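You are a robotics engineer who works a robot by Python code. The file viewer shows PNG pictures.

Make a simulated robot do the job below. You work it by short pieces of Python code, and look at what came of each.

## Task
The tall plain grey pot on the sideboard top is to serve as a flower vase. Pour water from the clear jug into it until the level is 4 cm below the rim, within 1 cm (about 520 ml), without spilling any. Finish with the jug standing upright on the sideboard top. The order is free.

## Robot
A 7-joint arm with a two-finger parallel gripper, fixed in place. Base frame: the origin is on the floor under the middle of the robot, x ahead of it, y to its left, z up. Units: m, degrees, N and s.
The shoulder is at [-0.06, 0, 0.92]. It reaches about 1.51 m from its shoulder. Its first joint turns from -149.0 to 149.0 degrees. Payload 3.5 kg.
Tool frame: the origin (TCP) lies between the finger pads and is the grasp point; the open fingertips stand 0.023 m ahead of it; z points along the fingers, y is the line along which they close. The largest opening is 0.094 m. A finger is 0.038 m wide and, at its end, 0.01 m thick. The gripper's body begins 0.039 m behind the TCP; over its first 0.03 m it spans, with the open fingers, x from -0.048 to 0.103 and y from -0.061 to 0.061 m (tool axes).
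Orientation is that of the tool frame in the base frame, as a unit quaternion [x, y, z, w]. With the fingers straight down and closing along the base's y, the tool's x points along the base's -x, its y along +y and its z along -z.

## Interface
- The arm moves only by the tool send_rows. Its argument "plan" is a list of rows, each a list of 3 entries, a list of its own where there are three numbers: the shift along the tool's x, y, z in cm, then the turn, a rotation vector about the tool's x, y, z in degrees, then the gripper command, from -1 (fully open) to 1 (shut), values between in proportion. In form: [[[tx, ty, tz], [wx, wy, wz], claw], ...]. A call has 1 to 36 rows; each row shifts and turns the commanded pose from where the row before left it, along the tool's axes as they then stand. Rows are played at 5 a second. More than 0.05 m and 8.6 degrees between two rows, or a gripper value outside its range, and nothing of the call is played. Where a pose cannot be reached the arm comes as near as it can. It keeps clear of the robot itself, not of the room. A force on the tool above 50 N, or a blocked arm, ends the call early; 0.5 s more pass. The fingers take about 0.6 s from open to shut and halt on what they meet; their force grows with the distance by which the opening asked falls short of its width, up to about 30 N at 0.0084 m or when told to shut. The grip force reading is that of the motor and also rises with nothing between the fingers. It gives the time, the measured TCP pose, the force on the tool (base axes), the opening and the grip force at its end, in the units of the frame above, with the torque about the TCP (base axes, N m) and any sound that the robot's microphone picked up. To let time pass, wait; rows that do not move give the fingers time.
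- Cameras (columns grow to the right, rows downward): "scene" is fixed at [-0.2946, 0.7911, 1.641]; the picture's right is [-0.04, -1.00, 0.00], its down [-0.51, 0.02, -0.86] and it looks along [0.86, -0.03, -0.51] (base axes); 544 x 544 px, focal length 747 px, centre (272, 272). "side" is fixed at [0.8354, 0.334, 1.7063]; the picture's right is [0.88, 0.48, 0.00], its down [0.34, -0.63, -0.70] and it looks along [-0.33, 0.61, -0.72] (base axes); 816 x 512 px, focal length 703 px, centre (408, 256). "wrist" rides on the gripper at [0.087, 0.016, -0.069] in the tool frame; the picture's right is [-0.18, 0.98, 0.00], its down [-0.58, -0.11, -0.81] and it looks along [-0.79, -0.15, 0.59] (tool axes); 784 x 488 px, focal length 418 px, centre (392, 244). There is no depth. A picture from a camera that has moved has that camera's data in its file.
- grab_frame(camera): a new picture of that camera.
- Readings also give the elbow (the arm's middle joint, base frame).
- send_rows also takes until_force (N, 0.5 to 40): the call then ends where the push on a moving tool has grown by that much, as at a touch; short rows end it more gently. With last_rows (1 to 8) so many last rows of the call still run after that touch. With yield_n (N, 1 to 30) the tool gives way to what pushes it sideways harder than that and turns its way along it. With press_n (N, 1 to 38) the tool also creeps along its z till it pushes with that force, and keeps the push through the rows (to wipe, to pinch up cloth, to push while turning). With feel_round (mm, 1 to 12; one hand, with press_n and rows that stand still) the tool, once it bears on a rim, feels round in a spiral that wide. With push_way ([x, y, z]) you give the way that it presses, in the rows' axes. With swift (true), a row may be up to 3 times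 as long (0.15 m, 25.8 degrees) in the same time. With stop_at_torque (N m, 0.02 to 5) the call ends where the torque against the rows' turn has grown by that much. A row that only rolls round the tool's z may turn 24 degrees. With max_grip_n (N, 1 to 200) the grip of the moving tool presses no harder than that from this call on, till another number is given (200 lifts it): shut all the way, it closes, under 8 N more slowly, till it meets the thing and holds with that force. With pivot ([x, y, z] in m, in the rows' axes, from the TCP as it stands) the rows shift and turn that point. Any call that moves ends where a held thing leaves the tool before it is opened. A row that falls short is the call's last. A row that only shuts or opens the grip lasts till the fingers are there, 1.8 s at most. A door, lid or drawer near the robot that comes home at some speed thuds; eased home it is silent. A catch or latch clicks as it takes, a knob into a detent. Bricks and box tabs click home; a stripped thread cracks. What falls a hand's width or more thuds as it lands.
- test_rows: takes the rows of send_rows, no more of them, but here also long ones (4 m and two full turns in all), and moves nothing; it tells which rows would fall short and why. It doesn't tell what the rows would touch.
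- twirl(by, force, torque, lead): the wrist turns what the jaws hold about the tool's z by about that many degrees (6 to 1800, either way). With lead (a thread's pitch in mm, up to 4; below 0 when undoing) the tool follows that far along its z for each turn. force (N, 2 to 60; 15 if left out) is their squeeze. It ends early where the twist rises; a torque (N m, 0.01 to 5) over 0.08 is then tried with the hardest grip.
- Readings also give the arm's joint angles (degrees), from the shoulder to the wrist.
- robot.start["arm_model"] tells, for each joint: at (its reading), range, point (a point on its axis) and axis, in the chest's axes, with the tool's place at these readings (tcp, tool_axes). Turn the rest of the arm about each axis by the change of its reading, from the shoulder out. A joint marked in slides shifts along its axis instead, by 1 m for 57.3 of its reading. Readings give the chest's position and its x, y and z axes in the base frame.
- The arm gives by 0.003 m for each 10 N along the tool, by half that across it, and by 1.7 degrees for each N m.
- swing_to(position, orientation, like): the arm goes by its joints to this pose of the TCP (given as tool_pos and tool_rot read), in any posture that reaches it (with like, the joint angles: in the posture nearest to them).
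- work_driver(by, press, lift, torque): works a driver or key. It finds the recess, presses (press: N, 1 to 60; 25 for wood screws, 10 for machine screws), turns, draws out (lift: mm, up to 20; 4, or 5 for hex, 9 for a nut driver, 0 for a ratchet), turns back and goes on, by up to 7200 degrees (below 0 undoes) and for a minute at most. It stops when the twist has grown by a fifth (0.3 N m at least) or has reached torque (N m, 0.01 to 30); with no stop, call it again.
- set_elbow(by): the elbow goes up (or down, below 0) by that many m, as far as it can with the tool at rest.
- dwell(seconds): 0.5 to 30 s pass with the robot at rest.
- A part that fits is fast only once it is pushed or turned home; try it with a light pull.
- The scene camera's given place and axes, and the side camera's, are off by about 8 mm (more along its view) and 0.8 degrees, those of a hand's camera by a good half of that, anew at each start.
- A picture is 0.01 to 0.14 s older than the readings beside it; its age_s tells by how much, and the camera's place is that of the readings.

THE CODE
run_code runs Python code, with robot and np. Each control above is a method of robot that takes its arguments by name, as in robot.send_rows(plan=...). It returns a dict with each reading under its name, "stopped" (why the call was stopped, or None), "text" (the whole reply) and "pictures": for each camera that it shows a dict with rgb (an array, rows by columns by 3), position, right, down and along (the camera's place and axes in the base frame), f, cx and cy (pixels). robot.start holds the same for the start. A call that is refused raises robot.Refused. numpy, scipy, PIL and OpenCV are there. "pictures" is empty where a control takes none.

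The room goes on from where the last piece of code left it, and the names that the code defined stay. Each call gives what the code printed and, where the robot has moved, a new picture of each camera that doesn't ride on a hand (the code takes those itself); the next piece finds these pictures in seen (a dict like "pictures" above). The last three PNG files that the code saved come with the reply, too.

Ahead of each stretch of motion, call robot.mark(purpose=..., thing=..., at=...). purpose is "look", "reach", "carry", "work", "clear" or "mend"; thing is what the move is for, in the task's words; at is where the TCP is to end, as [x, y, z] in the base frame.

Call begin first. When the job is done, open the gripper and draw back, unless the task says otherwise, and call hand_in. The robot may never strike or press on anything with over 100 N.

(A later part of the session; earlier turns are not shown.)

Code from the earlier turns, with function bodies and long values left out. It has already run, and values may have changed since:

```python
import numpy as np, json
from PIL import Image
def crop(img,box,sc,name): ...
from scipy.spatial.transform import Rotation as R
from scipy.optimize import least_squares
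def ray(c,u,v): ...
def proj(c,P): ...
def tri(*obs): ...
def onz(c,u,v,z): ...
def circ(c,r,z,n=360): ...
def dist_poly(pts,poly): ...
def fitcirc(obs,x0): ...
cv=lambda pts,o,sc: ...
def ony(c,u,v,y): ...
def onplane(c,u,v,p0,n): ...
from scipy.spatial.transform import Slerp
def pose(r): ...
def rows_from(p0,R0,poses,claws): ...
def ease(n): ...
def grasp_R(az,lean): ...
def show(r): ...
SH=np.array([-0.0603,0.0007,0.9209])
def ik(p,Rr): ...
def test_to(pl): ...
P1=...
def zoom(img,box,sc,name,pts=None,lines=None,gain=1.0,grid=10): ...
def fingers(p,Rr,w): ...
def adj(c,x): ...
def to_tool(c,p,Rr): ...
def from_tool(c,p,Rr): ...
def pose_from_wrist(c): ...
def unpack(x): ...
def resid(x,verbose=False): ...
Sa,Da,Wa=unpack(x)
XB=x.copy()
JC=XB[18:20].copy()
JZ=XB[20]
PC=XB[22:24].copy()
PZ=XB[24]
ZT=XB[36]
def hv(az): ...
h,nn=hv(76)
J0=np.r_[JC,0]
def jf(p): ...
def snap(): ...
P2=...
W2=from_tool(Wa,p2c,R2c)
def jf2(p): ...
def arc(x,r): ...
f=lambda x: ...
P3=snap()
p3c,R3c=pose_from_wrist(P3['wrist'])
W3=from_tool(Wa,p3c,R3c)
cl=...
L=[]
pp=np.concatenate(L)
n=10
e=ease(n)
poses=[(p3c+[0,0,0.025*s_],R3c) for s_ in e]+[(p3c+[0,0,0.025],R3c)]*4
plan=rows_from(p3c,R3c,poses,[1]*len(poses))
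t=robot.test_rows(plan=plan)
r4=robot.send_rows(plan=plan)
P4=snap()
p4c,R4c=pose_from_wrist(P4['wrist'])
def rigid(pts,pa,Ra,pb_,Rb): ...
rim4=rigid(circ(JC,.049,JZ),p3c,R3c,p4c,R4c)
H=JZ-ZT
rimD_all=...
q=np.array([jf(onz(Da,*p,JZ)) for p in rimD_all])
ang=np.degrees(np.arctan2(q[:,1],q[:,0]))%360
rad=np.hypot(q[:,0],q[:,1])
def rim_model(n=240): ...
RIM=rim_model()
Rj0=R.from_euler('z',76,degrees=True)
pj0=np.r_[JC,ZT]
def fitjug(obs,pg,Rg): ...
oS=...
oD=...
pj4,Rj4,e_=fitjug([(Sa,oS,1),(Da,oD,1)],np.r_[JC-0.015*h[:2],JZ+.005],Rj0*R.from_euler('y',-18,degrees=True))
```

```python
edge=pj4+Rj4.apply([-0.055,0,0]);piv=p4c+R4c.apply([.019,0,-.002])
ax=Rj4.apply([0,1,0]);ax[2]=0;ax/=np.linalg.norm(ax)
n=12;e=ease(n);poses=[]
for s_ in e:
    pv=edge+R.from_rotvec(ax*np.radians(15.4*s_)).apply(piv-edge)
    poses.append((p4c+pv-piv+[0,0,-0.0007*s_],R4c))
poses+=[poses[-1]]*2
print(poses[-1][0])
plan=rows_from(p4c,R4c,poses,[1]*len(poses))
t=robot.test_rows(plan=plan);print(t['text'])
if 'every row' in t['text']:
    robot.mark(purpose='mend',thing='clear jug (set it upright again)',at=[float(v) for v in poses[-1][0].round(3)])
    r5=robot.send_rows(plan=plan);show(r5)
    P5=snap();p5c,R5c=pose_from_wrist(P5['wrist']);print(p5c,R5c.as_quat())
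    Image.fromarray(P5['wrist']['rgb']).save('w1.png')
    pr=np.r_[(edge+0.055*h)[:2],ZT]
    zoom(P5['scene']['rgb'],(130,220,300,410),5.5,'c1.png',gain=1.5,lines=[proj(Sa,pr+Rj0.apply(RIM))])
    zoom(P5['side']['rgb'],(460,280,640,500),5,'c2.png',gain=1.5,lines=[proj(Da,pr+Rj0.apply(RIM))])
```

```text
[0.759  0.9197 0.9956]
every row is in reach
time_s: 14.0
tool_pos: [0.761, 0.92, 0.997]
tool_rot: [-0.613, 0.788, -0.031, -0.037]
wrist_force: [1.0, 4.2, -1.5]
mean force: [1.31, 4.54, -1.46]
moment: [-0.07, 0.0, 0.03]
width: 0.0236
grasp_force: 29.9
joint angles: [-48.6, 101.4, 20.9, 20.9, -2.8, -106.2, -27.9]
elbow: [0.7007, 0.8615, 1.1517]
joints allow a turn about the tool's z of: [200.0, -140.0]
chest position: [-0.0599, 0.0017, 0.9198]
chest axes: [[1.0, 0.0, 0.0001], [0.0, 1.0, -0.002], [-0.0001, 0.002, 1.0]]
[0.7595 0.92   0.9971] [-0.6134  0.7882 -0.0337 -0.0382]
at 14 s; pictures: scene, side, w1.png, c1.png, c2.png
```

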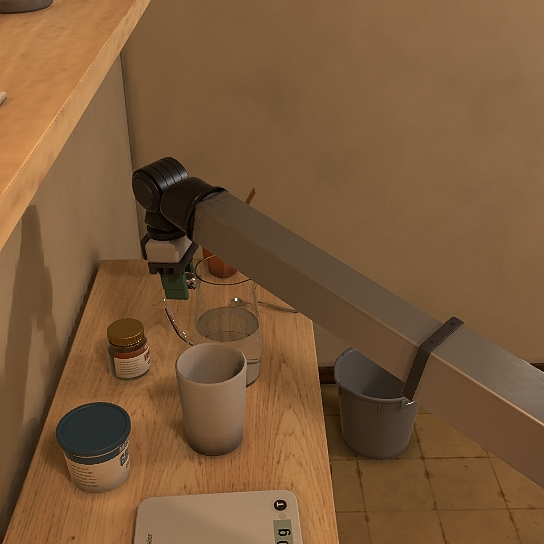

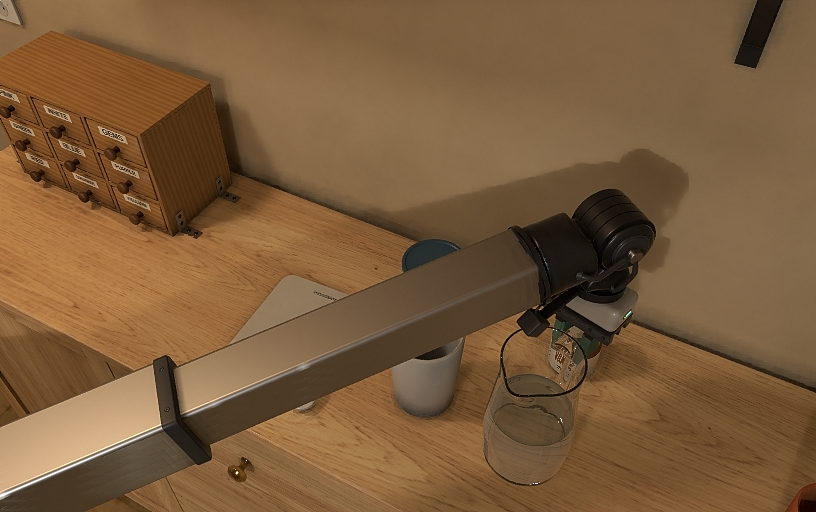

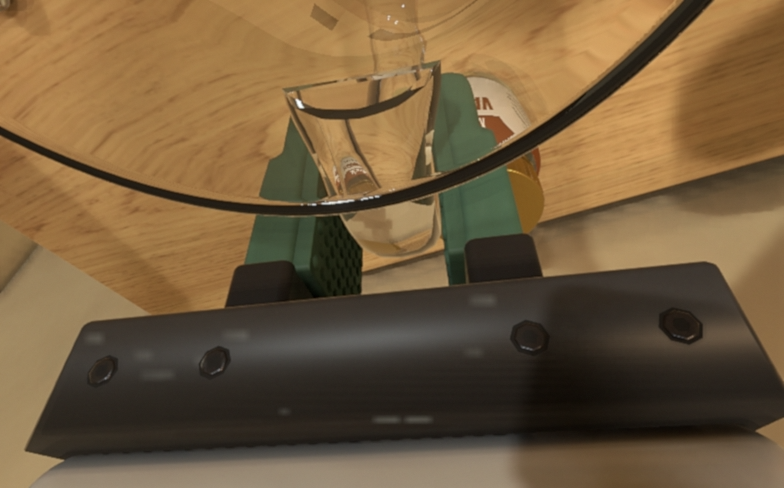

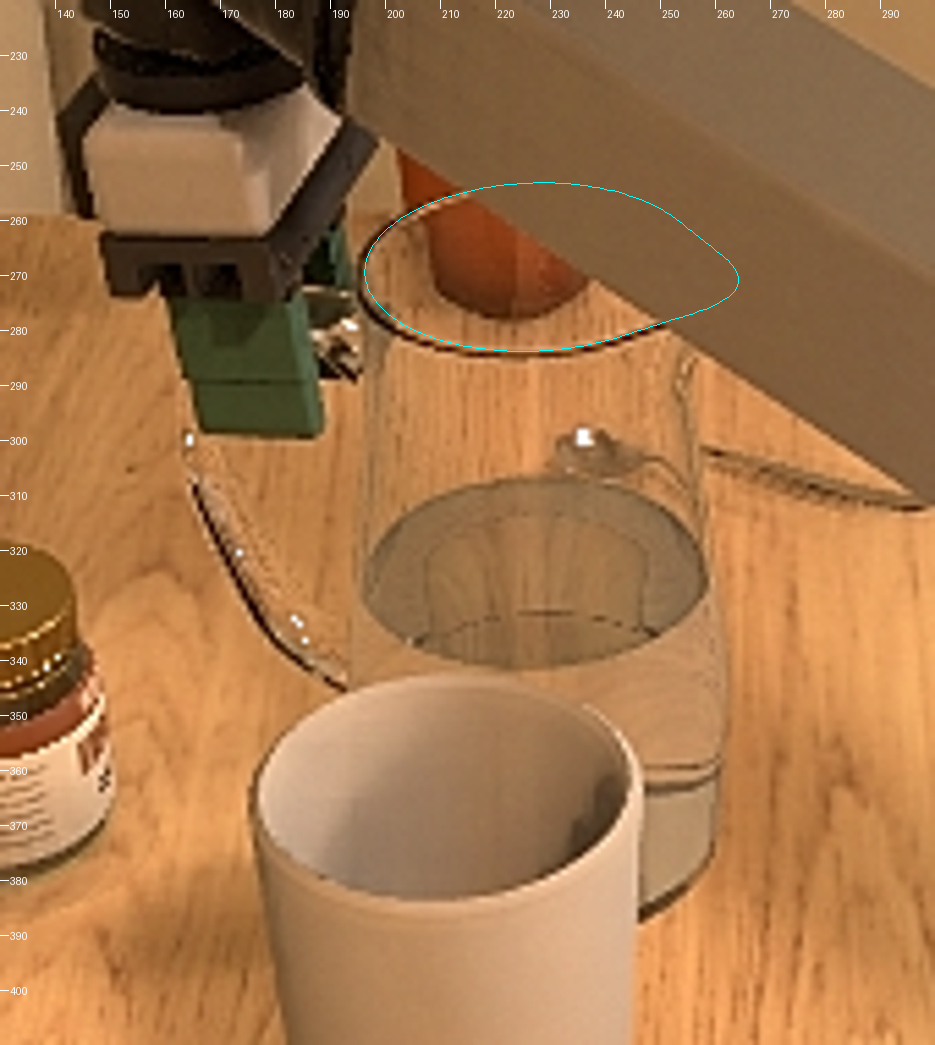

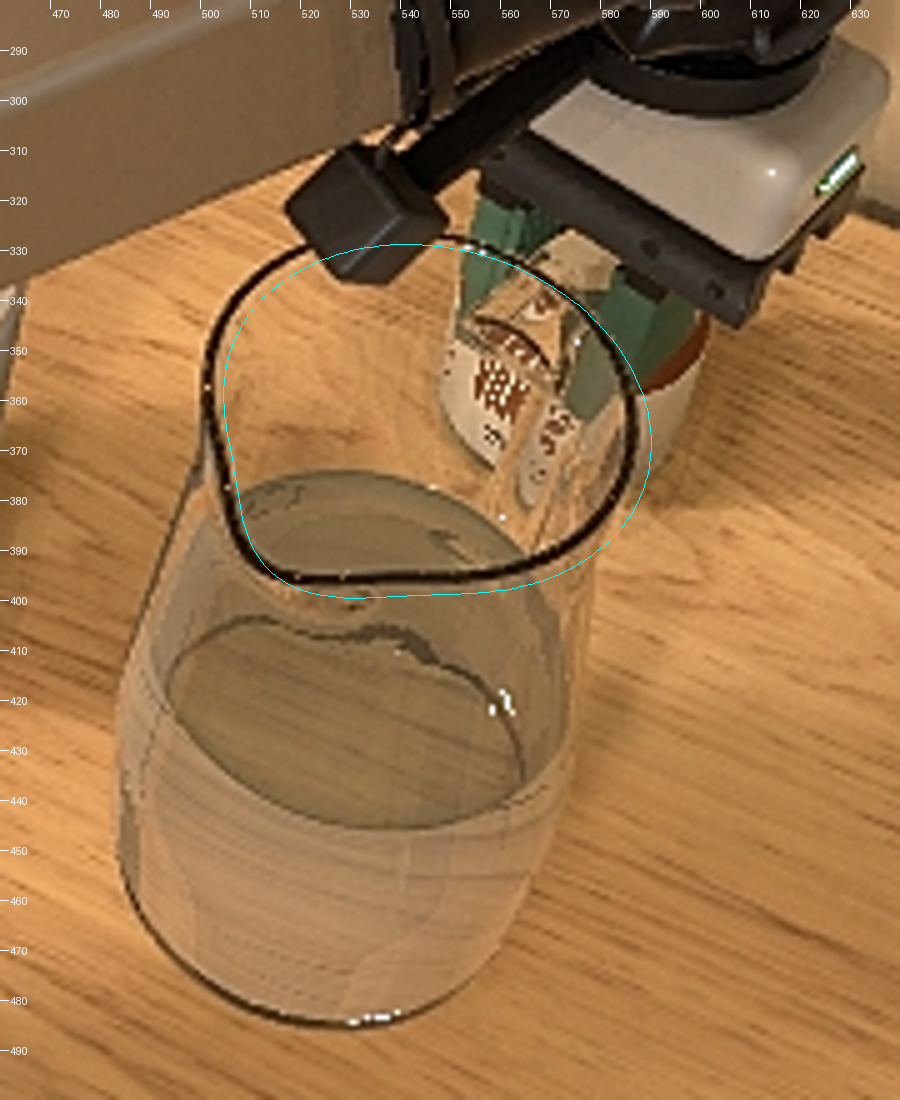

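```python
oS=cv([(362,270),(380,232),(430,202),(385,312),(440,343),(520,356),(600,346),(660,325)],(130,220),5.5)
oD=cv([(300,246),(240,290),(212,350),(210,420),(228,500),(245,550),(290,577),(400,579),(500,571),(580,535),(630,450),(622,365),(570,295),(483,252)],(460,280),5)
pj5,Rj5,e_=fitjug([(Sa,oS,1),(Da,oD,1)],np.r_[pr[:2],JZ],Rj0);print(pj5,Rj5.as_euler('ZYX',degrees=True),e_,pj5+Rj5.apply([0,0,H]))
# simple geometry for clearance checks
def box(x0,x1,y0,y1,z0,z1,n=4):
    g=np.stack(np.meshgrid(np.linspace(x0,x1,n),np.linspace(y0,y1,n),np.linspace(z0,z1,n)),-1).reshape(-1,3);return g
def hand_pts(w):
    F=np.concatenate([box(-.019,.019,sg*w/2,sg*(w/2+.01),.004,.023) for sg in(1,-1)]+[box(-.019,.019,sg*w/2,sg*(w/2+.016),-.039,.004,5) for sg in(1,-1)])
    B=np.concatenate([box(-.026,.026,-.05,.05,-.092,-.039,6),box(-.048,-.026,-.02,.02,-.09,-.055),box(.065,.103,-.003,.035,-.09,-.05),box(-.033,.033,-.033,.033,-.15,-.092)])
    return F,B
PROF=np.array([(0,.052),(.01,.056),(.04,.0585),(.068,.0586),(.092,.056),(.119,.0527),(.145,.0497),(.167,.0472),(.186,.0464),(.2,.048),(H,.0503)])
HC=np.array([(0.046,.176),(0.056,.1815),(0.07,.184),(0.078,.183),(0.086,.179),(0.094,.170),(0.1,.155),(.103,.138),(.1025,.122),(.098,.103),(.089,.08),(.078,.061),(.066,.05),(.057,.045)])
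def dens(C,n=80):
    s=np.r_[0,np.cumsum(np.linalg.norm(np.diff(C,axis=0),axis=1))];t=np.linspace(0,s[-1],n);return np.stack([np.interp(t,s,C[:,i]) for i in range(C.shape[1])],1)
HCd=dens(HC)
def d_body(q):
    r=np.hypot(q[:,0],q[:,1]);a=np.degrees(np.arctan2(q[:,1],-q[:,0]))
    rp=np.interp(q[:,2],PROF[:,0],PROF[:,1])+0.0125*np.exp(-(a/22)**2)*np.clip((q[:,2]-(H-.03))/.03,0,1)
    dr=r-rp;dz=np.maximum(q[:,2]-H-.002,-q[:,2]);return np.where((dr>0)&(dz>0),np.hypot(dr,dz),np.maximum(dr,dz))
def d_handle(q):
    d2=np.linalg.norm(q[:,None,[0,2]]-HCd[None],axis=2).min(1)-.0055;dy=np.abs(q[:,1])-.012
    return np.where((d2>0)&(dy>0),np.hypot(d2,dy),np.maximum(d2,dy))
def d_cyl(P,c,r,zt):
    dr=np.hypot(P[:,0]-c[0],P[:,1]-c[1])-r;dz=P[:,2]-zt;return np.where((dr>0)&(dz>0),np.hypot(dr,dz),np.maximum(dr,dz))
tubp=tri((Sa,93.5,427),(Da,435.5,263))[0];print('tub',tubp)
OB=dict(pot=(PC,.052,PZ+.001),jar=(XB[26:28],.037,XB[28]),tub=(tubp[:2],.054,tubp[2]+.002),scale=((.33,.82),.16,.84))
def arm_spheres(p,Rr):
    w=p-0.172*Rr.apply([0,0,1]);d=(SH-w)/np.linalg.norm(SH-w)
    return np.array([w+d*t for t in np.linspace(0,.5,26)]),np.r_[[.055],[.045]*25]
def clear(p,Rr,w,pj=None,Rj=None):
    F,B=hand_pts(w);F=p+Rr.apply(F);B=p+Rr.apply(B);A,ra=arm_spheres(p,Rr);o={}
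    for k,(c,r,zt) in OB.items(): o[k]=min(d_cyl(np.r_[F,B],c,r,zt).min(),(d_cyl(A,c,r,zt)-ra).min())
    o['wall']=1.135-max(np.r_[F,B][:,1].max(),(A[:,1]+ra).max())
    if pj is not None:
        L=lambda P:Rj.inv().apply(P-pj)
        o['F-body']=d_body(L(F)).min();o['F-handle']=d_handle(L(F)).min();o['B-jug']=min(d_body(L(B)).min(),d_handle(L(B)).min());o['A-jug']=(d_body(L(A))-ra).min()
    return {k:round(float(v),3) for k,v in o.items()}
al=np.radians(27)
zt_=np.array([0,-np.cos(al),-np.sin(al)]);xt_=np.array([0,-np.sin(al),np.cos(al)])
Rjt=R.from_matrix(np.stack([xt_,np.cross(zt_,xt_),zt_],1));pjt=np.array([0.100,0,0.139])+0.004*zt_
pjS=np.r_[(pj5+Rj5.apply([0,0,H]))[:2],ZT];RjS=R.from_euler('z',Rj5.as_euler('ZYX',degrees=True)[0],degrees=True)
pB,RB=pjS+RjS.apply(pjt),RjS*Rjt
print(pB,ik(pB,RB),clear(pB,RB,.036,pjS,RjS))
pPre=pB-0.06*RB.apply([0,0,1]);print(pPre,ik(pPre,RB),clear(pPre,RB,.036,pjS,RjS))
```

```text
[0.7424 0.8387 0.8227] [77.1606 -0.1204 -0.7554] 0.28272589312503965 [0.7397 0.8389 1.0316]
tub [0.5108 1.0256 0.9072]
[0.7654 0.9356 0.9574] {'L': np.float64(1.187), 'j6': np.float64(73.2), 'j7': np.float64(105.5)} {'pot': 0.009, 'jar': 0.03, 'tub': 0.087, 'scale': 0.114, 'wall': 0.11, 'F-body': 0.013, 'F-handle': 0.006, 'B-jug': 0.007, 'A-jug': 0.075}
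[0.7132 0.9475 0.9846] {'L': np.float64(1.171), 'j6': np.float64(76.0), 'j7': np.float64(105.5)} {'pot': 0.036, 'jar': 0.047, 'tub': 0.094, 'scale': 0.13, 'wall': 0.098, 'F-body': 0.028, 'F-handle': 0.009, 'B-jug': 0.039, 'A-jug': 0.124}
at 14 s; pictures: none, as the robot has not moved
```

```python
from scipy.interpolate import CubicSpline, PchipInterpolator
al=np.radians(31)
zt_=np.array([0,-np.cos(al),-np.sin(al)]);xt_=np.array([0,-np.sin(al),np.cos(al)])
Rjt=R.from_matrix(np.stack([xt_,np.cross(zt_,xt_),zt_],1));pjt=np.array([0.100,0,0.139])+0.004*zt_
pjS=np.array([0.741,0.8388,ZT]);RjS=R.from_euler('z',76.7,degrees=True)
pB,RB=pjS+RjS.apply(pjt),RjS*Rjt
print(pB,ik(pB,RB),clear(pB,RB,.036,pjS,RjS))
pPre=pB-0.06*RB.apply([0,0,1])
a0=RjS.inv().apply(p5c-pjS);a1=RjS.inv().apply(pPre-pjS);print(a0,a1)
tk=[0,5,10,15,21]
way=np.array([a0,[.094,.002,.222],[.102,.035,.236],[.101,.066,.2],a1])
sp=CubicSpline(tk,way,bc_type='clamped')
sl=Slerp([0,1],R.concatenate([R5c,RB]));sr=PchipInterpolator([0,3,6,18,21],[0,0.012,0.11,0.93,1])
poses=[(p5c,R5c)]*2;ws=[.035,.045]
for i in range(1,22):
    poses.append((pjS+RjS.apply(sp(i)),sl(float(np.clip(sr(i),0,1)))));ws.append(float(np.interp(i,[0,12,20],[.05,.05,.038])))
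claw=lambda w:float(1-2*w/0.094)
plan=rows_from(p5c,R5c,poses,[claw(w) for w in ws])
print(max(np.linalg.norm(r[0]) for r in plan),max(np.linalg.norm(r[1]) for r in plan))
for (q,Q),w in zip(poses,ws): print(q,[float(v) for v in ik(q,Q).values()],list(clear(q,Q,w,pjS,RjS).values()))
print(robot.test_rows(plan=plan)['text'])
planT=plan
# whole later path, as long rows
def jug_pose(lip,phi,theta):
    Q=R.from_euler('z',phi+180,degrees=True)*R.from_euler('y',-theta,degrees=True)
    return np.array(lip)-Q.apply([-0.0615,0,H]),Q
def tool_of(pj,Rj,sag=0):
    piv=np.array([.093,0,.165]);Sg=R.from_euler('y',sag,degrees=True)
    return pj+Rj.apply(piv+Sg.apply(pjt-piv)),Rj*Sg*Rjt
for phi in(-15,0):
    L=[poses[10],(pPre,RB),(pB,RB),tool_of(*jug_pose((.72,.76,1.2),-103,10),10),tool_of(*jug_pose((.6,.76,1.2),-55,10),10),tool_of(*jug_pose((.55,.86,1.1),phi,35),10),tool_of(*jug_pose((.56,.86,.99),phi,60),10),tool_of(*jug_pose((.56,.86,.99),phi,88),0)]
    print(phi,robot.test_rows(plan=rows_from(p5c,R5c,L,[1]*len(L)))['text'])
    for l in L[3:]: print(l[0],[float(v) for v in ik(*l).values()],clear(*l,.015))
```

```text
[0.7673 0.9353 0.9571] {'L': np.float64(1.192), 'j6': np.float64(74.7), 'j7': np.float64(106.9)} {'pot': 0.018, 'jar': 0.03, 'tub': 0.099, 'scale': 0.121, 'wall': 0.111, 'F-body': 0.013, 'F-handle': 0.005, 'B-jug': 0.005, 'A-jug': 0.071}
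[0.0833 0.0006 0.1769] [0.1    0.048  0.1678]
1.2315211097121752 8.6022478861919
[0.7595 0.92   0.9971] [1.271, 106.2, 27.8] [0.104, 0.071, 0.197, 0.212, 0.143, 0.016, 0.005, 0.014, 0.066]
[0.7595 0.92   0.9971] [1.271, 106.2, 27.8] [0.1, 0.071, 0.192, 0.212, 0.143, 0.017, 0.01, 0.014, 0.066]
[0.76   0.9206 1.0002] [1.273, 106.4, 28.0] [0.099, 0.073, 0.191, 0.214, 0.142, 0.019, 0.012, 0.016, 0.069]
[0.761  0.9222 1.0083] [1.276, 106.8, 28.3] [0.102, 0.08, 0.195, 0.218, 0.14, 0.022, 0.012, 0.024, 0.075]
[0.7619 0.9246 1.0193] [1.281, 107.3, 28.9] [0.107, 0.089, 0.199, 0.223, 0.136, 0.024, 0.012, 0.034, 0.084]
[0.762  0.9275 1.0312] [1.286, 108.0, 30.6] [0.112, 0.099, 0.203, 0.228, 0.131, 0.025, 0.012, 0.047, 0.094]
[0.7607 0.9307 1.0422] [1.291, 108.8, 33.9] [0.116, 0.108, 0.206, 0.232, 0.122, 0.025, 0.017, 0.058, 0.104]
[0.7574 0.9341 1.0504] [1.294, 109.3, 37.6] [0.119, 0.115, 0.207, 0.233, 0.113, 0.025, 0.024, 0.068, 0.112]
[0.7524 0.9373 1.0559] [1.294, 109.6, 41.9] [0.12, 0.119, 0.205, 0.233, 0.103, 0.026, 0.031, 0.074, 0.118]
[0.746  0.9405 1.0585] [1.293, 109.4, 47.2] [0.119, 0.121, 0.201, 0.23, 0.093, 0.027, 0.035, 0.078, 0.124]
[0.7385 0.9435 1.0586] [1.288, 108.8, 53.4] [0.116, 0.121, 0.195, 0.225, 0.084, 0.028, 0.038, 0.08, 0.129]
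[0.7304 0.9461 1.0562] [1.28, 107.4, 60.1] [0.111, 0.12, 0.189, 0.218, 0.075, 0.029, 0.04, 0.081, 0.134]
[0.722  0.9484 1.0515] [1.27, 105.3, 66.9] [0.102, 0.117, 0.182, 0.209, 0.069, 0.029, 0.04, 0.08, 0.139]
[0.714  0.9502 1.045 ] [1.258, 102.6, 73.7] [0.093, 0.11, 0.173, 0.2, 0.065, 0.028, 0.039, 0.077, 0.144]
[0.7072 0.9515 1.0373] [1.244, 99.4, 80.1] [0.084, 0.102, 0.159, 0.19, 0.065, 0.029, 0.038, 0.074, 0.148]
[0.7023 0.9522 1.0288] [1.229, 95.7, 86.0] [0.076, 0.094, 0.144, 0.18, 0.067, 0.031, 0.036, 0.07, 0.15]
[0.7    0.9523 1.0202] [1.216, 92.0, 91.3] [0.068, 0.085, 0.132, 0.17, 0.071, 0.03, 0.034, 0.065, 0.151]
[0.7008 0.9517 1.0118] [1.204, 88.3, 95.8] [0.058, 0.076, 0.123, 0.162, 0.076, 0.03, 0.03, 0.059, 0.148]
[0.7038 0.9507 1.0042] [1.195, 85.0, 99.5] [0.052, 0.067, 0.118, 0.154, 0.082, 0.028, 0.024, 0.052, 0.141]
[0.7081 0.9495 0.9977] [1.188, 82.3, 102.2] [0.048, 0.06, 0.114, 0.148, 0.088, 0.027, 0.018, 0.045, 0.134]
[0.7125 0.9484 0.9925] [1.184, 80.3, 104.1] [0.046, 0.055, 0.11, 0.143, 0.093, 0.026, 0.013, 0.04, 0.127]
[0.7159 0.9475 0.9892] [1.181, 78.6, 105.7] [0.045, 0.051, 0.107, 0.14, 0.096, 0.026, 0.009, 0.036, 0.122]
[0.7173 0.9472 0.988 ] [1.178, 77.5, 106.9] [0.044, 0.05, 0.105, 0.138, 0.099, 0.026, 0.007, 0.034, 0.12]
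would fall short: row 6, 7, 8, 9, 10, 11, 12, 13, 14, 15, 16, 17, 18, 19, 20, 21, 22 (row 6: the arm would meet the robot's body; short by 0.008 m and 1.0 degrees; another posture of the arm reaches the last pose)
-15 would fall short: row 1, 6, 7, 8 (row 1: the arm would meet the robot's body; short by 0.058 m and 25.0 degrees; another posture of the arm reaches the last pose)
[0.7609 0.9217 1.1555] [1.214, 79.8, 115.1] {'pot': 0.183, 'jar': 0.221, 'tub': 0.274, 'scale': 0.243, 'wall': 0.125}
[0.5071 0.8986 1.1555] [0.983, 56.2, 149.8] {'pot': 0.162, 'jar': 0.309, 'tub': 0.225, 'scale': 0.278, 'wall': 0.205}
[0.3867 0.9073 1.1302] [0.923, 54.4, -173.1] {'pot': 0.179, 'jar': 0.379, 'tub': 0.216, 'scale': 0.257, 'wall': 0.196}
[0.4244 0.8999 1.0892] [0.927, 55.0, -178.3] {'pot': 0.118, 'jar': 0.313, 'tub': 0.175, 'scale': 0.209, 'wall': 0.205}
[0.486  0.8834 1.1489] [0.959, 57.0, 164.3] {'pot': 0.135, 'jar': 0.272, 'tub': 0.225, 'scale': 0.238, 'wall': 0.224}
0 would fall short: row 1, 6, 7, 8 (row 1: the arm would meet the robot's body; short by 0.058 m and 25.0 degrees; another posture of the arm reaches the last pose)
[0.7609 0.9217 1.1555] [1.214, 79.8, 115.1] {'pot': 0.183, 'jar': 0.221, 'tub': 0.274, 'scale': 0.243, 'wall': 0.125}
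[0.5071 0.8986 1.1555] [0.983, 56.2, 149.8] {'pot': 0.162, 'jar': 0.309, 'tub': 0.225, 'scale': 0.278, 'wall': 0.205}
[0.3801 0.8634 1.1302] [0.908, 65.7, -157.9] {'pot': 0.178, 'jar': 0.393, 'tub': 0.237, 'scale': 0.257, 'wall': 0.242}
[0.4187 0.8634 1.0892] [0.928, 69.6, -168.1] {'pot': 0.117, 'jar': 0.318, 'tub': 0.196, 'scale': 0.209, 'wall': 0.242}
[0.4824 0.8634 1.1489] [0.982, 73.2, 167.2] {'pot': 0.135, 'jar': 0.268, 'tub': 0.231, 'scale': 0.243, 'wall': 0.242}
at 14 s; pictures: scene, side
```

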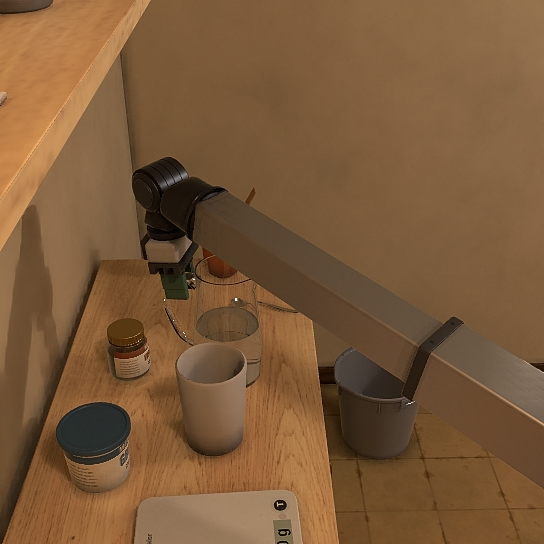

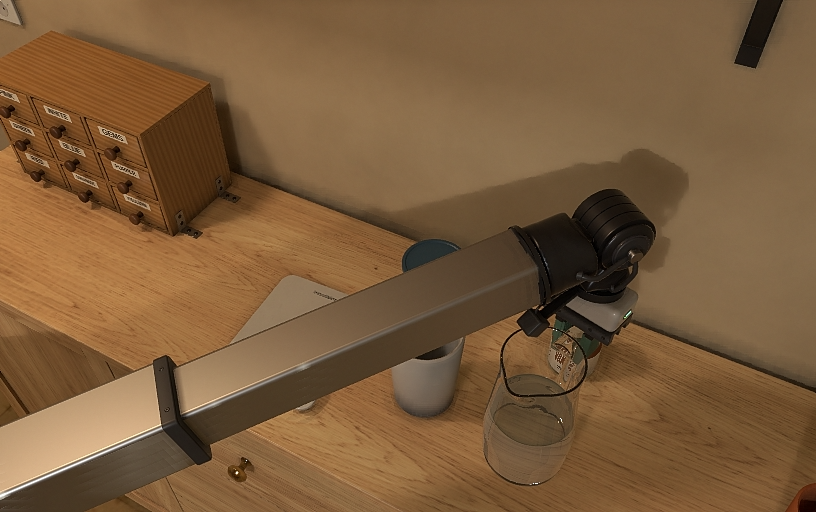

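```python
xt_=-np.array([0,-np.sin(al),np.cos(al)])
Rjt=R.from_matrix(np.stack([xt_,np.cross(zt_,xt_),zt_],1))
pB,RB=pjS+RjS.apply(pjt),RjS*Rjt
print(pB,ik(pB,RB),clear(pB,RB,.036,pjS,RjS))
N=22
tk=[0,5,10,16,N]
way=np.array([a0,[.094,.002,.222],[.102,.032,.236],[.101,.066,.2],a1])
sp=CubicSpline(tk,way,bc_type='clamped')
sl=Slerp([0,1],R.concatenate([R5c,RB]));sr=PchipInterpolator([0,3,6,19,N],[0,0.012,0.11,0.93,1])
unlean=PchipInterpolator([0,5,9,16,N],[0,3,3,0,0])
poses=[(p5c,R5c)]*2;ws=[.035,.045]
for i in range(1,N+1):
    poses.append((pjS+RjS.apply(sp(i)),R.from_rotvec(RjS.apply([0,-1,0])*np.radians(float(unlean(i))))*sl(float(np.clip(sr(i),0,1)))));ws.append(float(np.interp(i,[0,12,20],[.05,.05,.038])))
plan=rows_from(p5c,R5c,poses,[claw(w) for w in ws])
print(max(np.linalg.norm(r[0]) for r in plan),max(np.linalg.norm(r[1]) for r in plan))
for (q,Q),w in zip(poses,ws): print(q,[float(v) for v in ik(q,Q).values()],list(clear(q,Q,w,pjS,RjS).values()))
print(robot.test_rows(plan=plan)['text'])
planT=plan;posesT=poses
for phi in(-15,0):
    L=[poses[6],poses[10],poses[14],(pPre,RB),(pB,RB),tool_of(*jug_pose((.72,.76,1.2),-103,10),10),tool_of(*jug_pose((.6,.76,1.2),-55,10),10),tool_of(*jug_pose((.55,.86,1.1),phi,35),10),tool_of(*jug_pose((.56,.86,.99),phi,60),10),tool_of(*jug_pose((.56,.86,.99),phi,88),0)]
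    print(phi,robot.test_rows(plan=rows_from(p5c,R5c,L,[1]*len(L)))['text'])
    for l in L[5:]: print(l[0],[float(v) for v in ik(*l).values()],clear(*l,.015))
```

```text
[0.7673 0.9353 0.9571] {'L': np.float64(1.192), 'j6': np.float64(74.7), 'j7': np.float64(-73.1)} {'pot': 0.018, 'jar': 0.025, 'tub': 0.087, 'scale': 0.121, 'wall': 0.111, 'F-body': 0.013, 'F-handle': 0.005, 'B-jug': 0.005, 'A-jug': 0.071}
1.2294509871146826 7.834127698248054
[0.7595 0.92   0.9971] [1.271, 106.2, 27.8] [0.104, 0.071, 0.197, 0.212, 0.143, 0.016, 0.005, 0.014, 0.066]
[0.7595 0.92   0.9971] [1.271, 106.2, 27.8] [0.1, 0.071, 0.192, 0.212, 0.143, 0.017, 0.01, 0.014, 0.066]
[0.76   0.9206 1.0002] [1.27, 105.5, 27.6] [0.099, 0.073, 0.191, 0.215, 0.145, 0.019, 0.012, 0.015, 0.069]
[0.7609 0.9223 1.0084] [1.27, 104.9, 27.2] [0.102, 0.08, 0.195, 0.22, 0.146, 0.022, 0.012, 0.022, 0.077]
[0.7617 0.9247 1.0194] [1.272, 104.4, 26.7] [0.107, 0.089, 0.2, 0.226, 0.146, 0.023, 0.012, 0.032, 0.086]
[0.7618 0.9276 1.0314] [1.272, 103.3, 25.0] [0.112, 0.099, 0.205, 0.232, 0.147, 0.024, 0.012, 0.043, 0.097]
[0.7607 0.9307 1.0422] [1.269, 101.4, 21.8] [0.118, 0.108, 0.21, 0.238, 0.148, 0.025, 0.015, 0.053, 0.108]
[0.7578 0.9339 1.0501] [1.264, 99.3, 18.2] [0.121, 0.115, 0.21, 0.241, 0.149, 0.026, 0.02, 0.06, 0.117]
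[0.7533 0.9371 1.0552] [1.256, 96.8, 14.1] [0.123, 0.12, 0.207, 0.242, 0.148, 0.026, 0.024, 0.062, 0.123]
[0.7475 0.9401 1.0577] [1.246, 93.8, 9.1] [0.122, 0.122, 0.202, 0.242, 0.147, 0.025, 0.027, 0.06, 0.128]
[0.7408 0.9429 1.0579] [1.233, 90.4, 3.2] [0.111, 0.121, 0.196, 0.239, 0.144, 0.024, 0.027, 0.056, 0.132]
[0.7333 0.9454 1.0562] [1.22, 87.0, -3.4] [0.099, 0.117, 0.189, 0.235, 0.14, 0.022, 0.025, 0.058, 0.134]
[0.7255 0.9476 1.0528] [1.208, 84.0, -10.6] [0.086, 0.112, 0.177, 0.228, 0.136, 0.022, 0.022, 0.057, 0.136]
[0.7179 0.9495 1.048 ] [1.196, 81.4, -18.3] [0.072, 0.106, 0.154, 0.22, 0.133, 0.022, 0.021, 0.051, 0.136]
[0.711  0.9509 1.0421] [1.187, 79.4, -26.2] [0.06, 0.1, 0.132, 0.211, 0.13, 0.023, 0.023, 0.047, 0.135]
[0.7053 0.9519 1.0353] [1.179, 78.0, -34.1] [0.047, 0.093, 0.112, 0.2, 0.128, 0.028, 0.024, 0.046, 0.135]
[0.7015 0.9524 1.0279] [1.174, 77.1, -41.9] [0.034, 0.086, 0.093, 0.19, 0.126, 0.031, 0.024, 0.048, 0.135]
[0.7    0.9523 1.0202] [1.171, 76.5, -49.2] [0.028, 0.079, 0.078, 0.179, 0.119, 0.032, 0.022, 0.049, 0.134]
[0.7012 0.9516 1.0123] [1.17, 76.3, -55.7] [0.034, 0.071, 0.067, 0.168, 0.114, 0.031, 0.018, 0.047, 0.132]
[0.7044 0.9506 1.0048] [1.17, 76.4, -61.2] [0.042, 0.064, 0.061, 0.159, 0.109, 0.031, 0.015, 0.043, 0.129]
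[0.7086 0.9494 0.9982] [1.172, 76.6, -65.4] [0.049, 0.058, 0.056, 0.151, 0.106, 0.03, 0.013, 0.039, 0.125]
[0.7128 0.9483 0.9928] [1.174, 76.8, -68.6] [0.048, 0.053, 0.053, 0.145, 0.103, 0.029, 0.009, 0.035, 0.122]
[0.716  0.9475 0.9893] [1.176, 77.1, -71.1] [0.046, 0.05, 0.051, 0.141, 0.101, 0.027, 0.007, 0.034, 0.12]
[0.7173 0.9472 0.988 ] [1.178, 77.5, -73.1] [0.044, 0.05, 0.051, 0.138, 0.099, 0.026, 0.007, 0.034, 0.12]
every row is in reach
-15 every row is in reach
[0.7609 0.9217 1.1555] [1.214, 79.8, -64.9] {'pot': 0.144, 'jar': 0.188, 'tub': 0.218, 'scale': 0.243, 'wall': 0.125}
[0.5071 0.8986 1.1555] [0.983, 56.2, -30.2] {'pot': 0.16, 'jar': 0.309, 'tub': 0.225, 'scale': 0.253, 'wall': 0.205}
[0.3867 0.9073 1.1302] [0.923, 54.4, 6.9] {'pot': 0.179, 'jar': 0.379, 'tub': 0.216, 'scale': 0.232, 'wall': 0.196}
[0.4244 0.8999 1.0892] [0.927, 55.0, 1.7] {'pot': 0.118, 'jar': 0.318, 'tub': 0.175, 'scale': 0.207, 'wall': 0.205}
[0.486  0.8834 1.1489] [0.959, 57.0, -15.7] {'pot': 0.135, 'jar': 0.307, 'tub': 0.225, 'scale': 0.238, 'wall': 0.224}
0 every row is in reach
[0.7609 0.9217 1.1555] [1.214, 79.8, -64.9] {'pot': 0.144, 'jar': 0.188, 'tub': 0.218, 'scale': 0.243, 'wall': 0.125}
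[0.5071 0.8986 1.1555] [0.983, 56.2, -30.2] {'pot': 0.16, 'jar': 0.309, 'tub': 0.225, 'scale': 0.253, 'wall': 0.205}
[0.3801 0.8634 1.1302] [0.908, 65.7, 22.1] {'pot': 0.178, 'jar': 0.393, 'tub': 0.237, 'scale': 0.232, 'wall': 0.242}
[0.4187 0.8634 1.0892] [0.928, 69.6, 11.9] {'pot': 0.117, 'jar': 0.326, 'tub': 0.196, 'scale': 0.207, 'wall': 0.242}
[0.4824 0.8634 1.1489] [0.982, 73.2, -12.8] {'pot': 0.135, 'jar': 0.309, 'tub': 0.231, 'scale': 0.243, 'wall': 0.242}
at 14 s; pictures: scene, side
```

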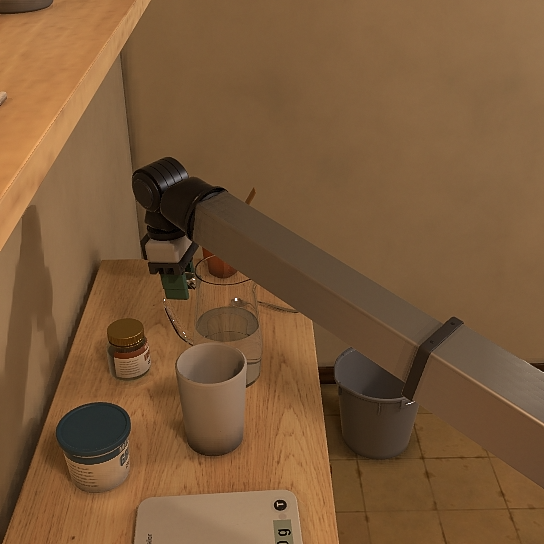

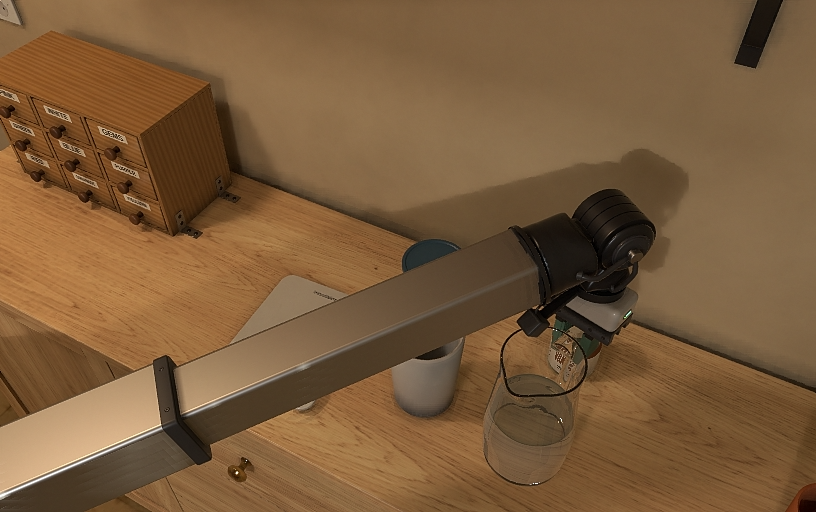

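```python
pPre=pB-0.066*RB.apply([0,0,1]);a1=RjS.inv().apply(pPre-pjS)
way=np.array([a0,[.094,.002,.222],[.102,.032,.237],[.102,.067,.204],a1]);sp=CubicSpline(tk,way,bc_type='clamped')
poses=[(p5c,R5c)]*3;ws=[.028,.04,.05]
for i in range(1,N+1):
    poses.append((pjS+RjS.apply(sp(i)),R.from_rotvec(RjS.apply([0,-1,0])*np.radians(float(unlean(i))))*sl(float(np.clip(sr(i),0,1)))));ws.append(float(np.interp(i,[0,12,20],[.05,.05,.038])))
plan=rows_from(p5c,R5c,poses,[claw(w) for w in ws])
print({k:min(clear(q,Q,w,pjS,RjS)[k] for (q,Q),w in list(zip(poses,ws))[3:]) for k in('pot','jar','tub','wall','F-body','F-handle','B-jug')})
t=robot.test_rows(plan=plan);print(t['text'])
if 'every row' in t['text']:
    robot.mark(purpose='mend',thing='clear jug (new grip through its handle)',at=[float(v) for v in pPre.round(3)])
    r6=robot.send_rows(plan=plan);show(r6)
    P6=snap();p6c,R6c=pose_from_wrist(P6['wrist']);print(pPre,p6c,R6c.as_quat(),RB.as_quat())
    Image.fromarray(P6['wrist']['rgb']).save('w1.png')
    zoom(P6['scene']['rgb'],(100,220,300,410),5,'c1.png',gain=1.5,lines=[proj(Sa,pjS+RjS.apply(RIM))])
    zoom(P6['side']['rgb'],(470,250,630,430),6,'c2.png',gain=1.5,lines=[proj(Da,pjS+RjS.apply(RIM))]+[proj(Da,l) for l in fingers(p6c,R6c,r6['width'])])
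```

```text
{'pot': 0.031, 'jar': 0.053, 'tub': 0.05, 'wall': 0.098, 'F-body': 0.019, 'F-handle': 0.012, 'B-jug': 0.015}
every row is in reach
time_s: 21.1
tool_pos: [0.7126, 0.948, 0.9879]
tool_rot: [0.102, 0.865, -0.053, 0.489]
wrist_force: [0.1, -0.5, -0.2]
moment: [0.01, 0.0, 0.03]
width: 0.0385
grasp_force: 0.1
joint angles: [-57.3, 97.8, 18.2, 18.2, -55.6, -77.4, 73.4]
elbow: [0.5158, 0.8968, 1.0656]
joints allow a turn about the tool's z of: [100.0, -240.0]
chest position: [-0.0601, 0.0015, 0.9198]
chest axes: [[1.0, 0.0, 0.0003], [0.0, 1.0, -0.0018], [-0.0003, 0.0018, 1.0]]
[0.7123 0.9483 0.9911] [0.7099 0.9476 0.9876] [ 0.1024  0.8655 -0.0533  0.4874] [ 0.1008  0.8645 -0.057   0.4891]
at 21 s; pictures: scene, side, w1.png, c1.png, c2.png
```

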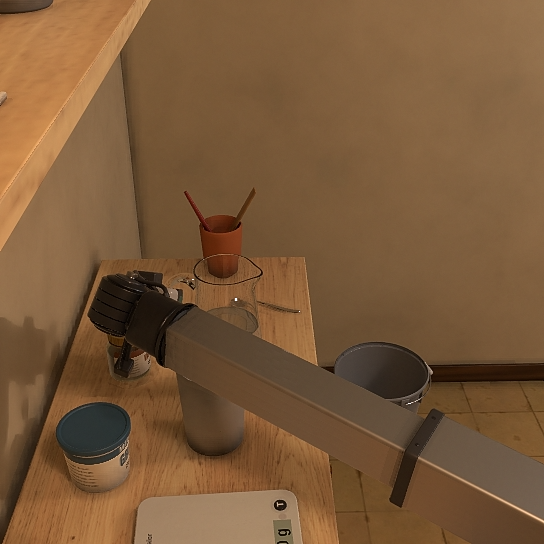

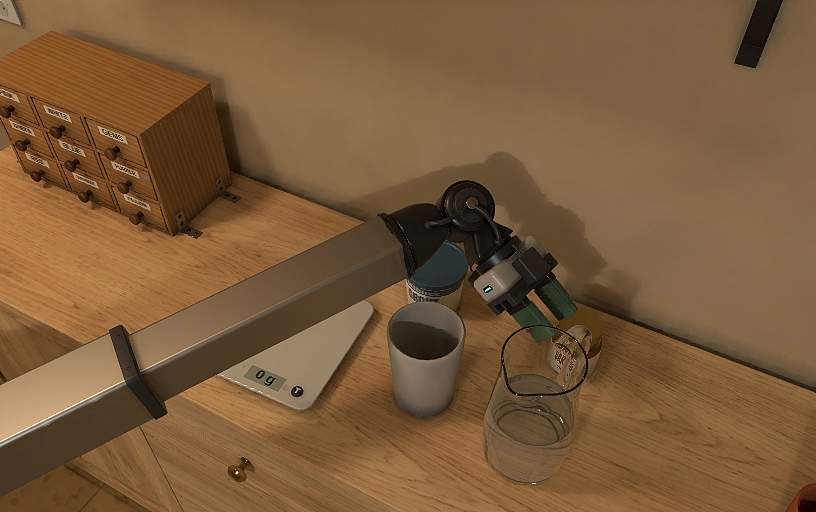

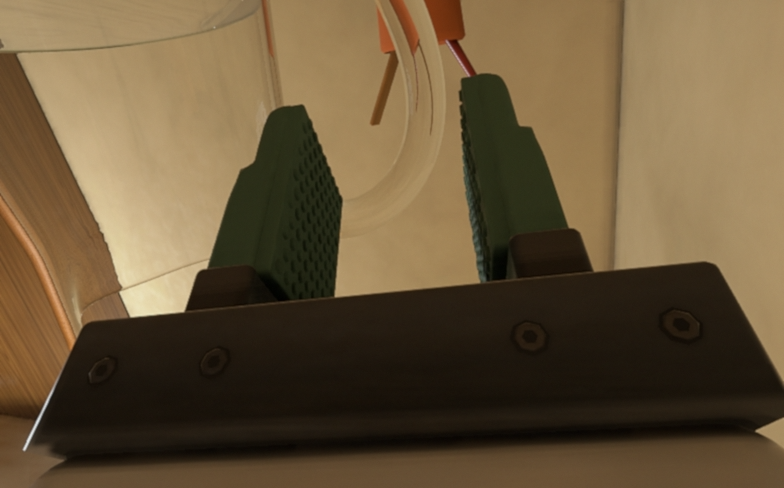

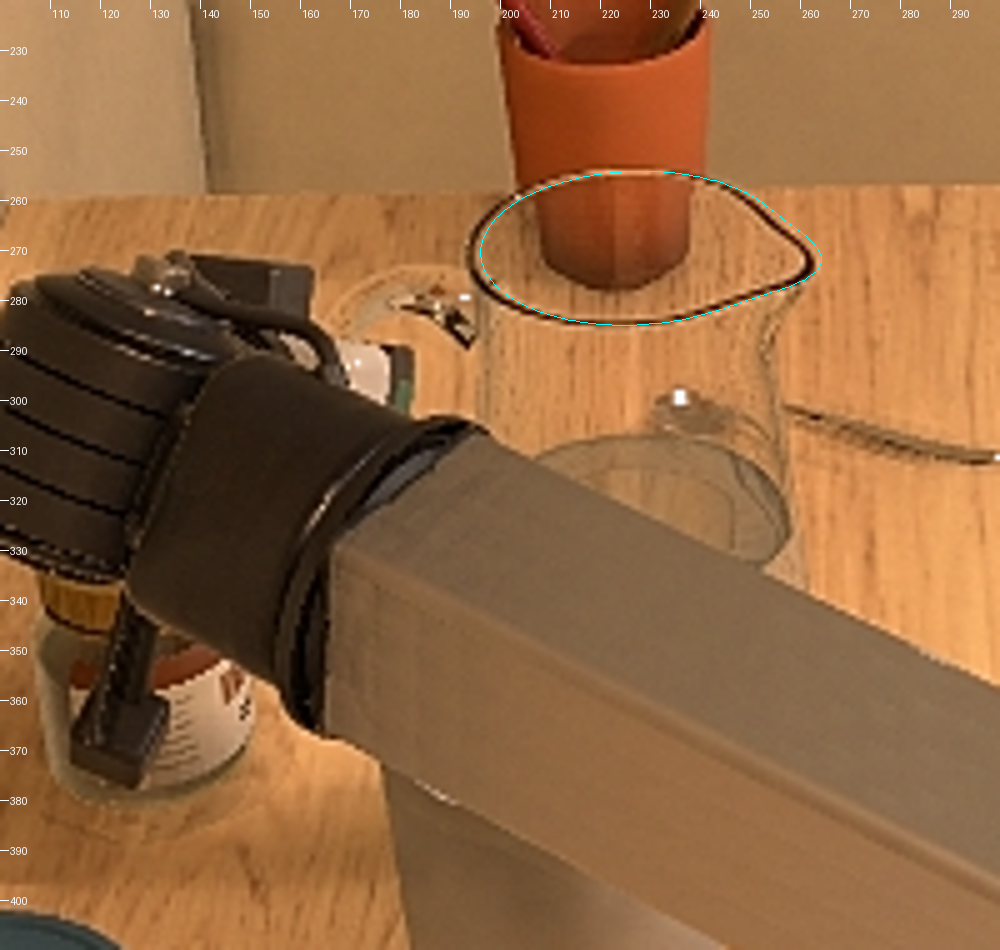

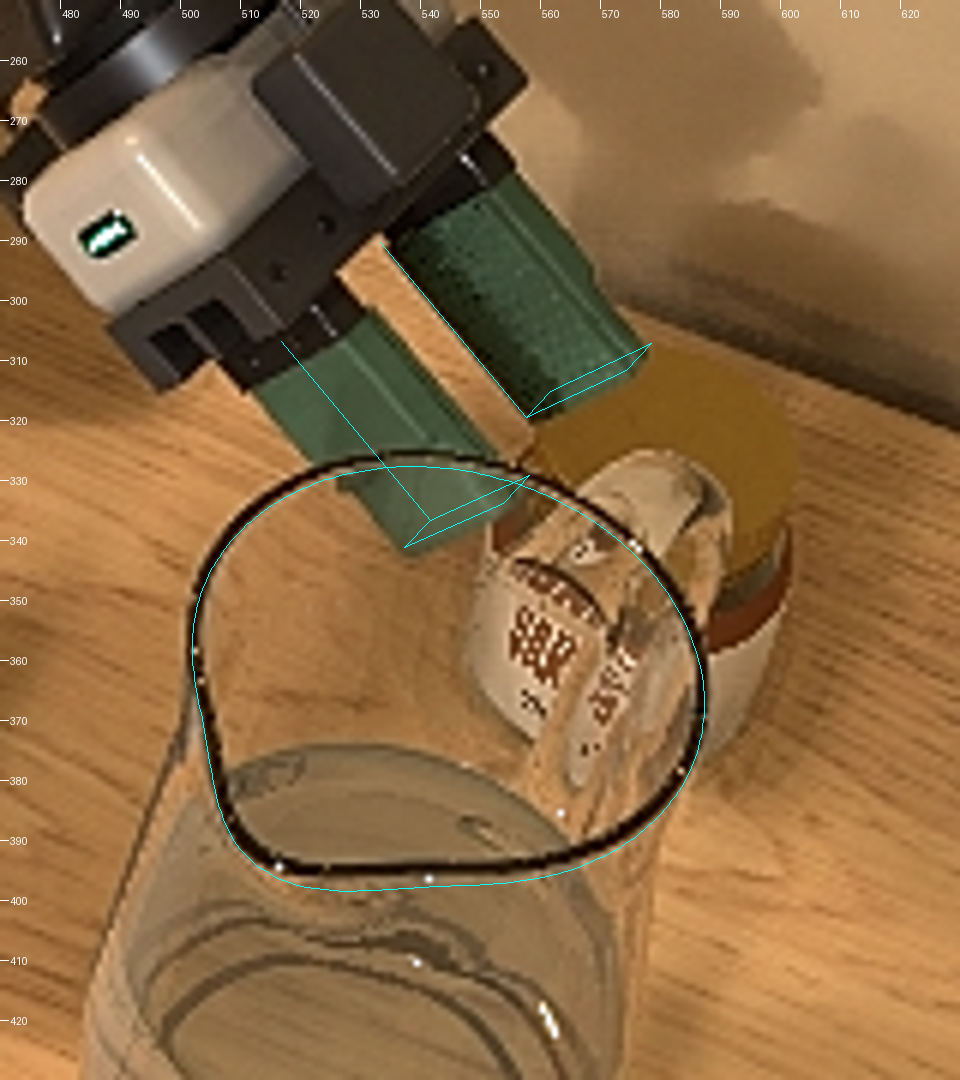

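```python
oS=cv([(472,255),(490,215),(545,185),(640,170),(720,183),(775,220),(812,262),(770,290),(700,315),(620,324),(540,316),(490,290)],(100,220),5)
oD=cv([(196,620),(215,545),(290,480),(400,456),(510,473),(630,540),(690,620),(703,700),(670,790),(580,852),(430,870),(310,870),(250,843),(218,780),(202,690)],(470,250),6)
def fitup(obs,x0):
    f=lambda x:np.concatenate([dist_poly(p,proj(c,np.r_[x[:2],x[3]]+R.from_euler('z',x[2]).apply(RIM))) for c,p in obs])
    s_=least_squares(f,x0,x_scale=[.003,.003,.05,.003]);return s_.x,np.abs(s_.fun).mean()
x_,e_=fitup([(Sa,oS),(Da,oD)],[.741,.841,np.radians(77),ZT]);print(x_,np.degrees(x_[2]),e_)
pjS=np.r_[x_[:2],ZT];RjS=R.from_euler('z',x_[2])
W6=from_tool(Wa,p6c,R6c)
hl=lambda y:pjS+RjS.apply(np.c_[HCd[:,0],y+0*HCd[:,0],HCd[:,1]])
zoom(P6['wrist']['rgb'],(220,0,560,300),3.2,'c1.png',grid=20,lines=[proj(W6,hl(.0105)),proj(W6,hl(-.0105))]+[proj(W6,l) for l in fingers(p6c,R6c,.0385)],gain=1.3)
pB,RB=pjS+RjS.apply(pjt),RjS*Rjt
print(pB,RB.inv().apply(pB-p6c),clear(pB,RB,.036,pjS,RjS))
```

```text
[0.74   0.8416 1.3338 0.8208] 76.41940321819601 0.2440925646381381
[0.7668 0.938  0.9571] [-0.0036  0.004   0.0651] {'pot': 0.018, 'jar': 0.024, 'tub': 0.085, 'scale': 0.121, 'wall': 0.107, 'F-body': 0.013, 'F-handle': 0.005, 'B-jug': 0.005, 'A-jug': 0.071}
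at 21 s; pictures: c1.png
```

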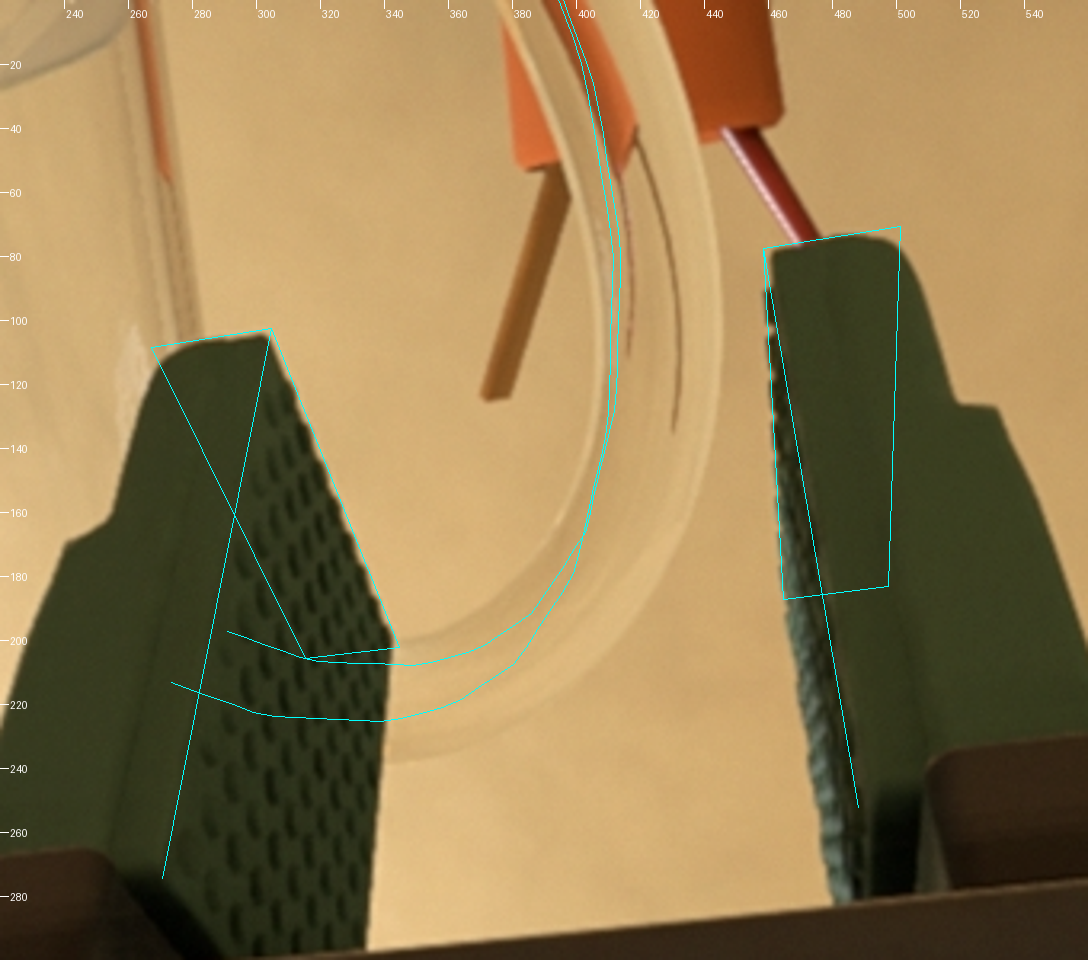

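```python
hS=RjS.apply([1,0,0]);nS=RjS.apply([0,1,0])
o_=cv([(635,0),(680,90),(712,200),(723,310),(712,430),(680,530),(620,625),(540,700),(460,745),(390,762)],(220,0),3.2)
i_=cv([(497,0),(545,100),(580,200),(597,300),(595,400),(572,490),(530,565),(470,615),(400,638)],(220,0),3.2)
O=np.array([RjS.inv().apply(onplane(W6,*p,pjS+0.003*nS,nS)-pjS)[[0,2]] for p in o_]);I=np.array([RjS.inv().apply(onplane(W6,*p,pjS-0.003*nS,nS)-pjS)[[0,2]] for p in i_])
print(O.round(4).tolist());print(I.round(4).tolist())
print('wall',[RjS.inv().apply(onplane(W6,*p,pjS,nS)-pjS)[[0,2]].round(4).tolist() for p in cv([(165,0),(185,170),(203,330)],(220,0),3.2)])
```

```text
[[0.108, 0.1162], [0.1113, 0.1247], [0.1133, 0.1352], [0.1132, 0.1459], [0.1106, 0.158], [0.1058, 0.1684], [0.0976, 0.1784], [0.0869, 0.1862], [0.0763, 0.1906], [0.0673, 0.1917]]
[[0.094, 0.1129], [0.0974, 0.1228], [0.0996, 0.1329], [0.0999, 0.1431], [0.0981, 0.1536], [0.0939, 0.1632], [0.0876, 0.1713], [0.0793, 0.1763], [0.0702, 0.178]]
wall [[0.0607, 0.1075], [0.0585, 0.1232], [0.0562, 0.1392]]
at 21 s; pictures: none, as the robot has not moved
```

```python
pB=pjS+RjS.apply(pjt+[0.004,0,0])
dl=RB.inv().apply(pB-p6c);print(dl)
n=7;e=ease(n);sl=Slerp([0,1],R.concatenate([R6c,RB]));poses=[]
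for s_ in e:
    k=min(1,s_*2.5);poses.append((p6c+RB.apply([dl[0]*k,dl[1]*k,dl[2]*s_]),sl(k)))
poses+=[poses[-1]]*5
plan=rows_from(p6c,R6c,poses,[claw(.038)]*n+[claw(.034),claw(.024),claw(.014),1,1])
t=robot.test_rows(plan=plan);print(t['text'])
if 'every row' in t['text']:
    robot.mark(purpose='reach',thing='clear jug (handle)',at=[float(v) for v in pB.round(3)])
    r7=robot.send_rows(plan=plan);show(r7)
    P7=snap();p7c,R7c=pose_from_wrist(P7['wrist']);print(pB,p7c,R7c.as_quat(),RB.as_quat())
    Image.fromarray(P7['wrist']['rgb']).save('w1.png')
    zoom(P7['scene']['rgb'],(100,220,300,410),5,'c1.png',gain=1.5,lines=[proj(Sa,pjS+RjS.apply(RIM))])
    zoom(P7['side']['rgb'],(480,280,630,430),6,'c2.png',gain=1.5,lines=[proj(Da,pjS+RjS.apply(RIM))])
```

```text
[-0.0036  0.008   0.0651]
every row is in reach
time_s: 24.4
tool_pos: [0.7701, 0.9413, 0.9553]
tool_rot: [0.108, 0.863, -0.054, 0.491]
wrist_force: [0.5, -0.3, -0.5]
mean force: [-0.26, 0.04, -0.05]
moment: [0.52, -0.37, -0.07]
width: 0.0199
grasp_force: 28.8
joint angles: [-54.8, 96.1, 18.8, 18.8, -55.6, -74.6, 74.1]
elbow: [0.5678, 0.8947, 1.0327]
joints allow a turn about the tool's z of: [100.0, -240.0]
chest position: [-0.06, 0.0016, 0.9198]
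chest axes: [[1.0, 0.0, 0.0002], [0.0, 1.0, -0.0019], [-0.0002, 0.0019, 1.0]]
[0.7677 0.9418 0.9571] [0.7687 0.9413 0.9557] [ 0.1089  0.864  -0.053   0.4888] [ 0.1029  0.8643 -0.0582  0.489 ]
at 24 s; pictures: scene, side, w1.png, c1.png, c2.png
```

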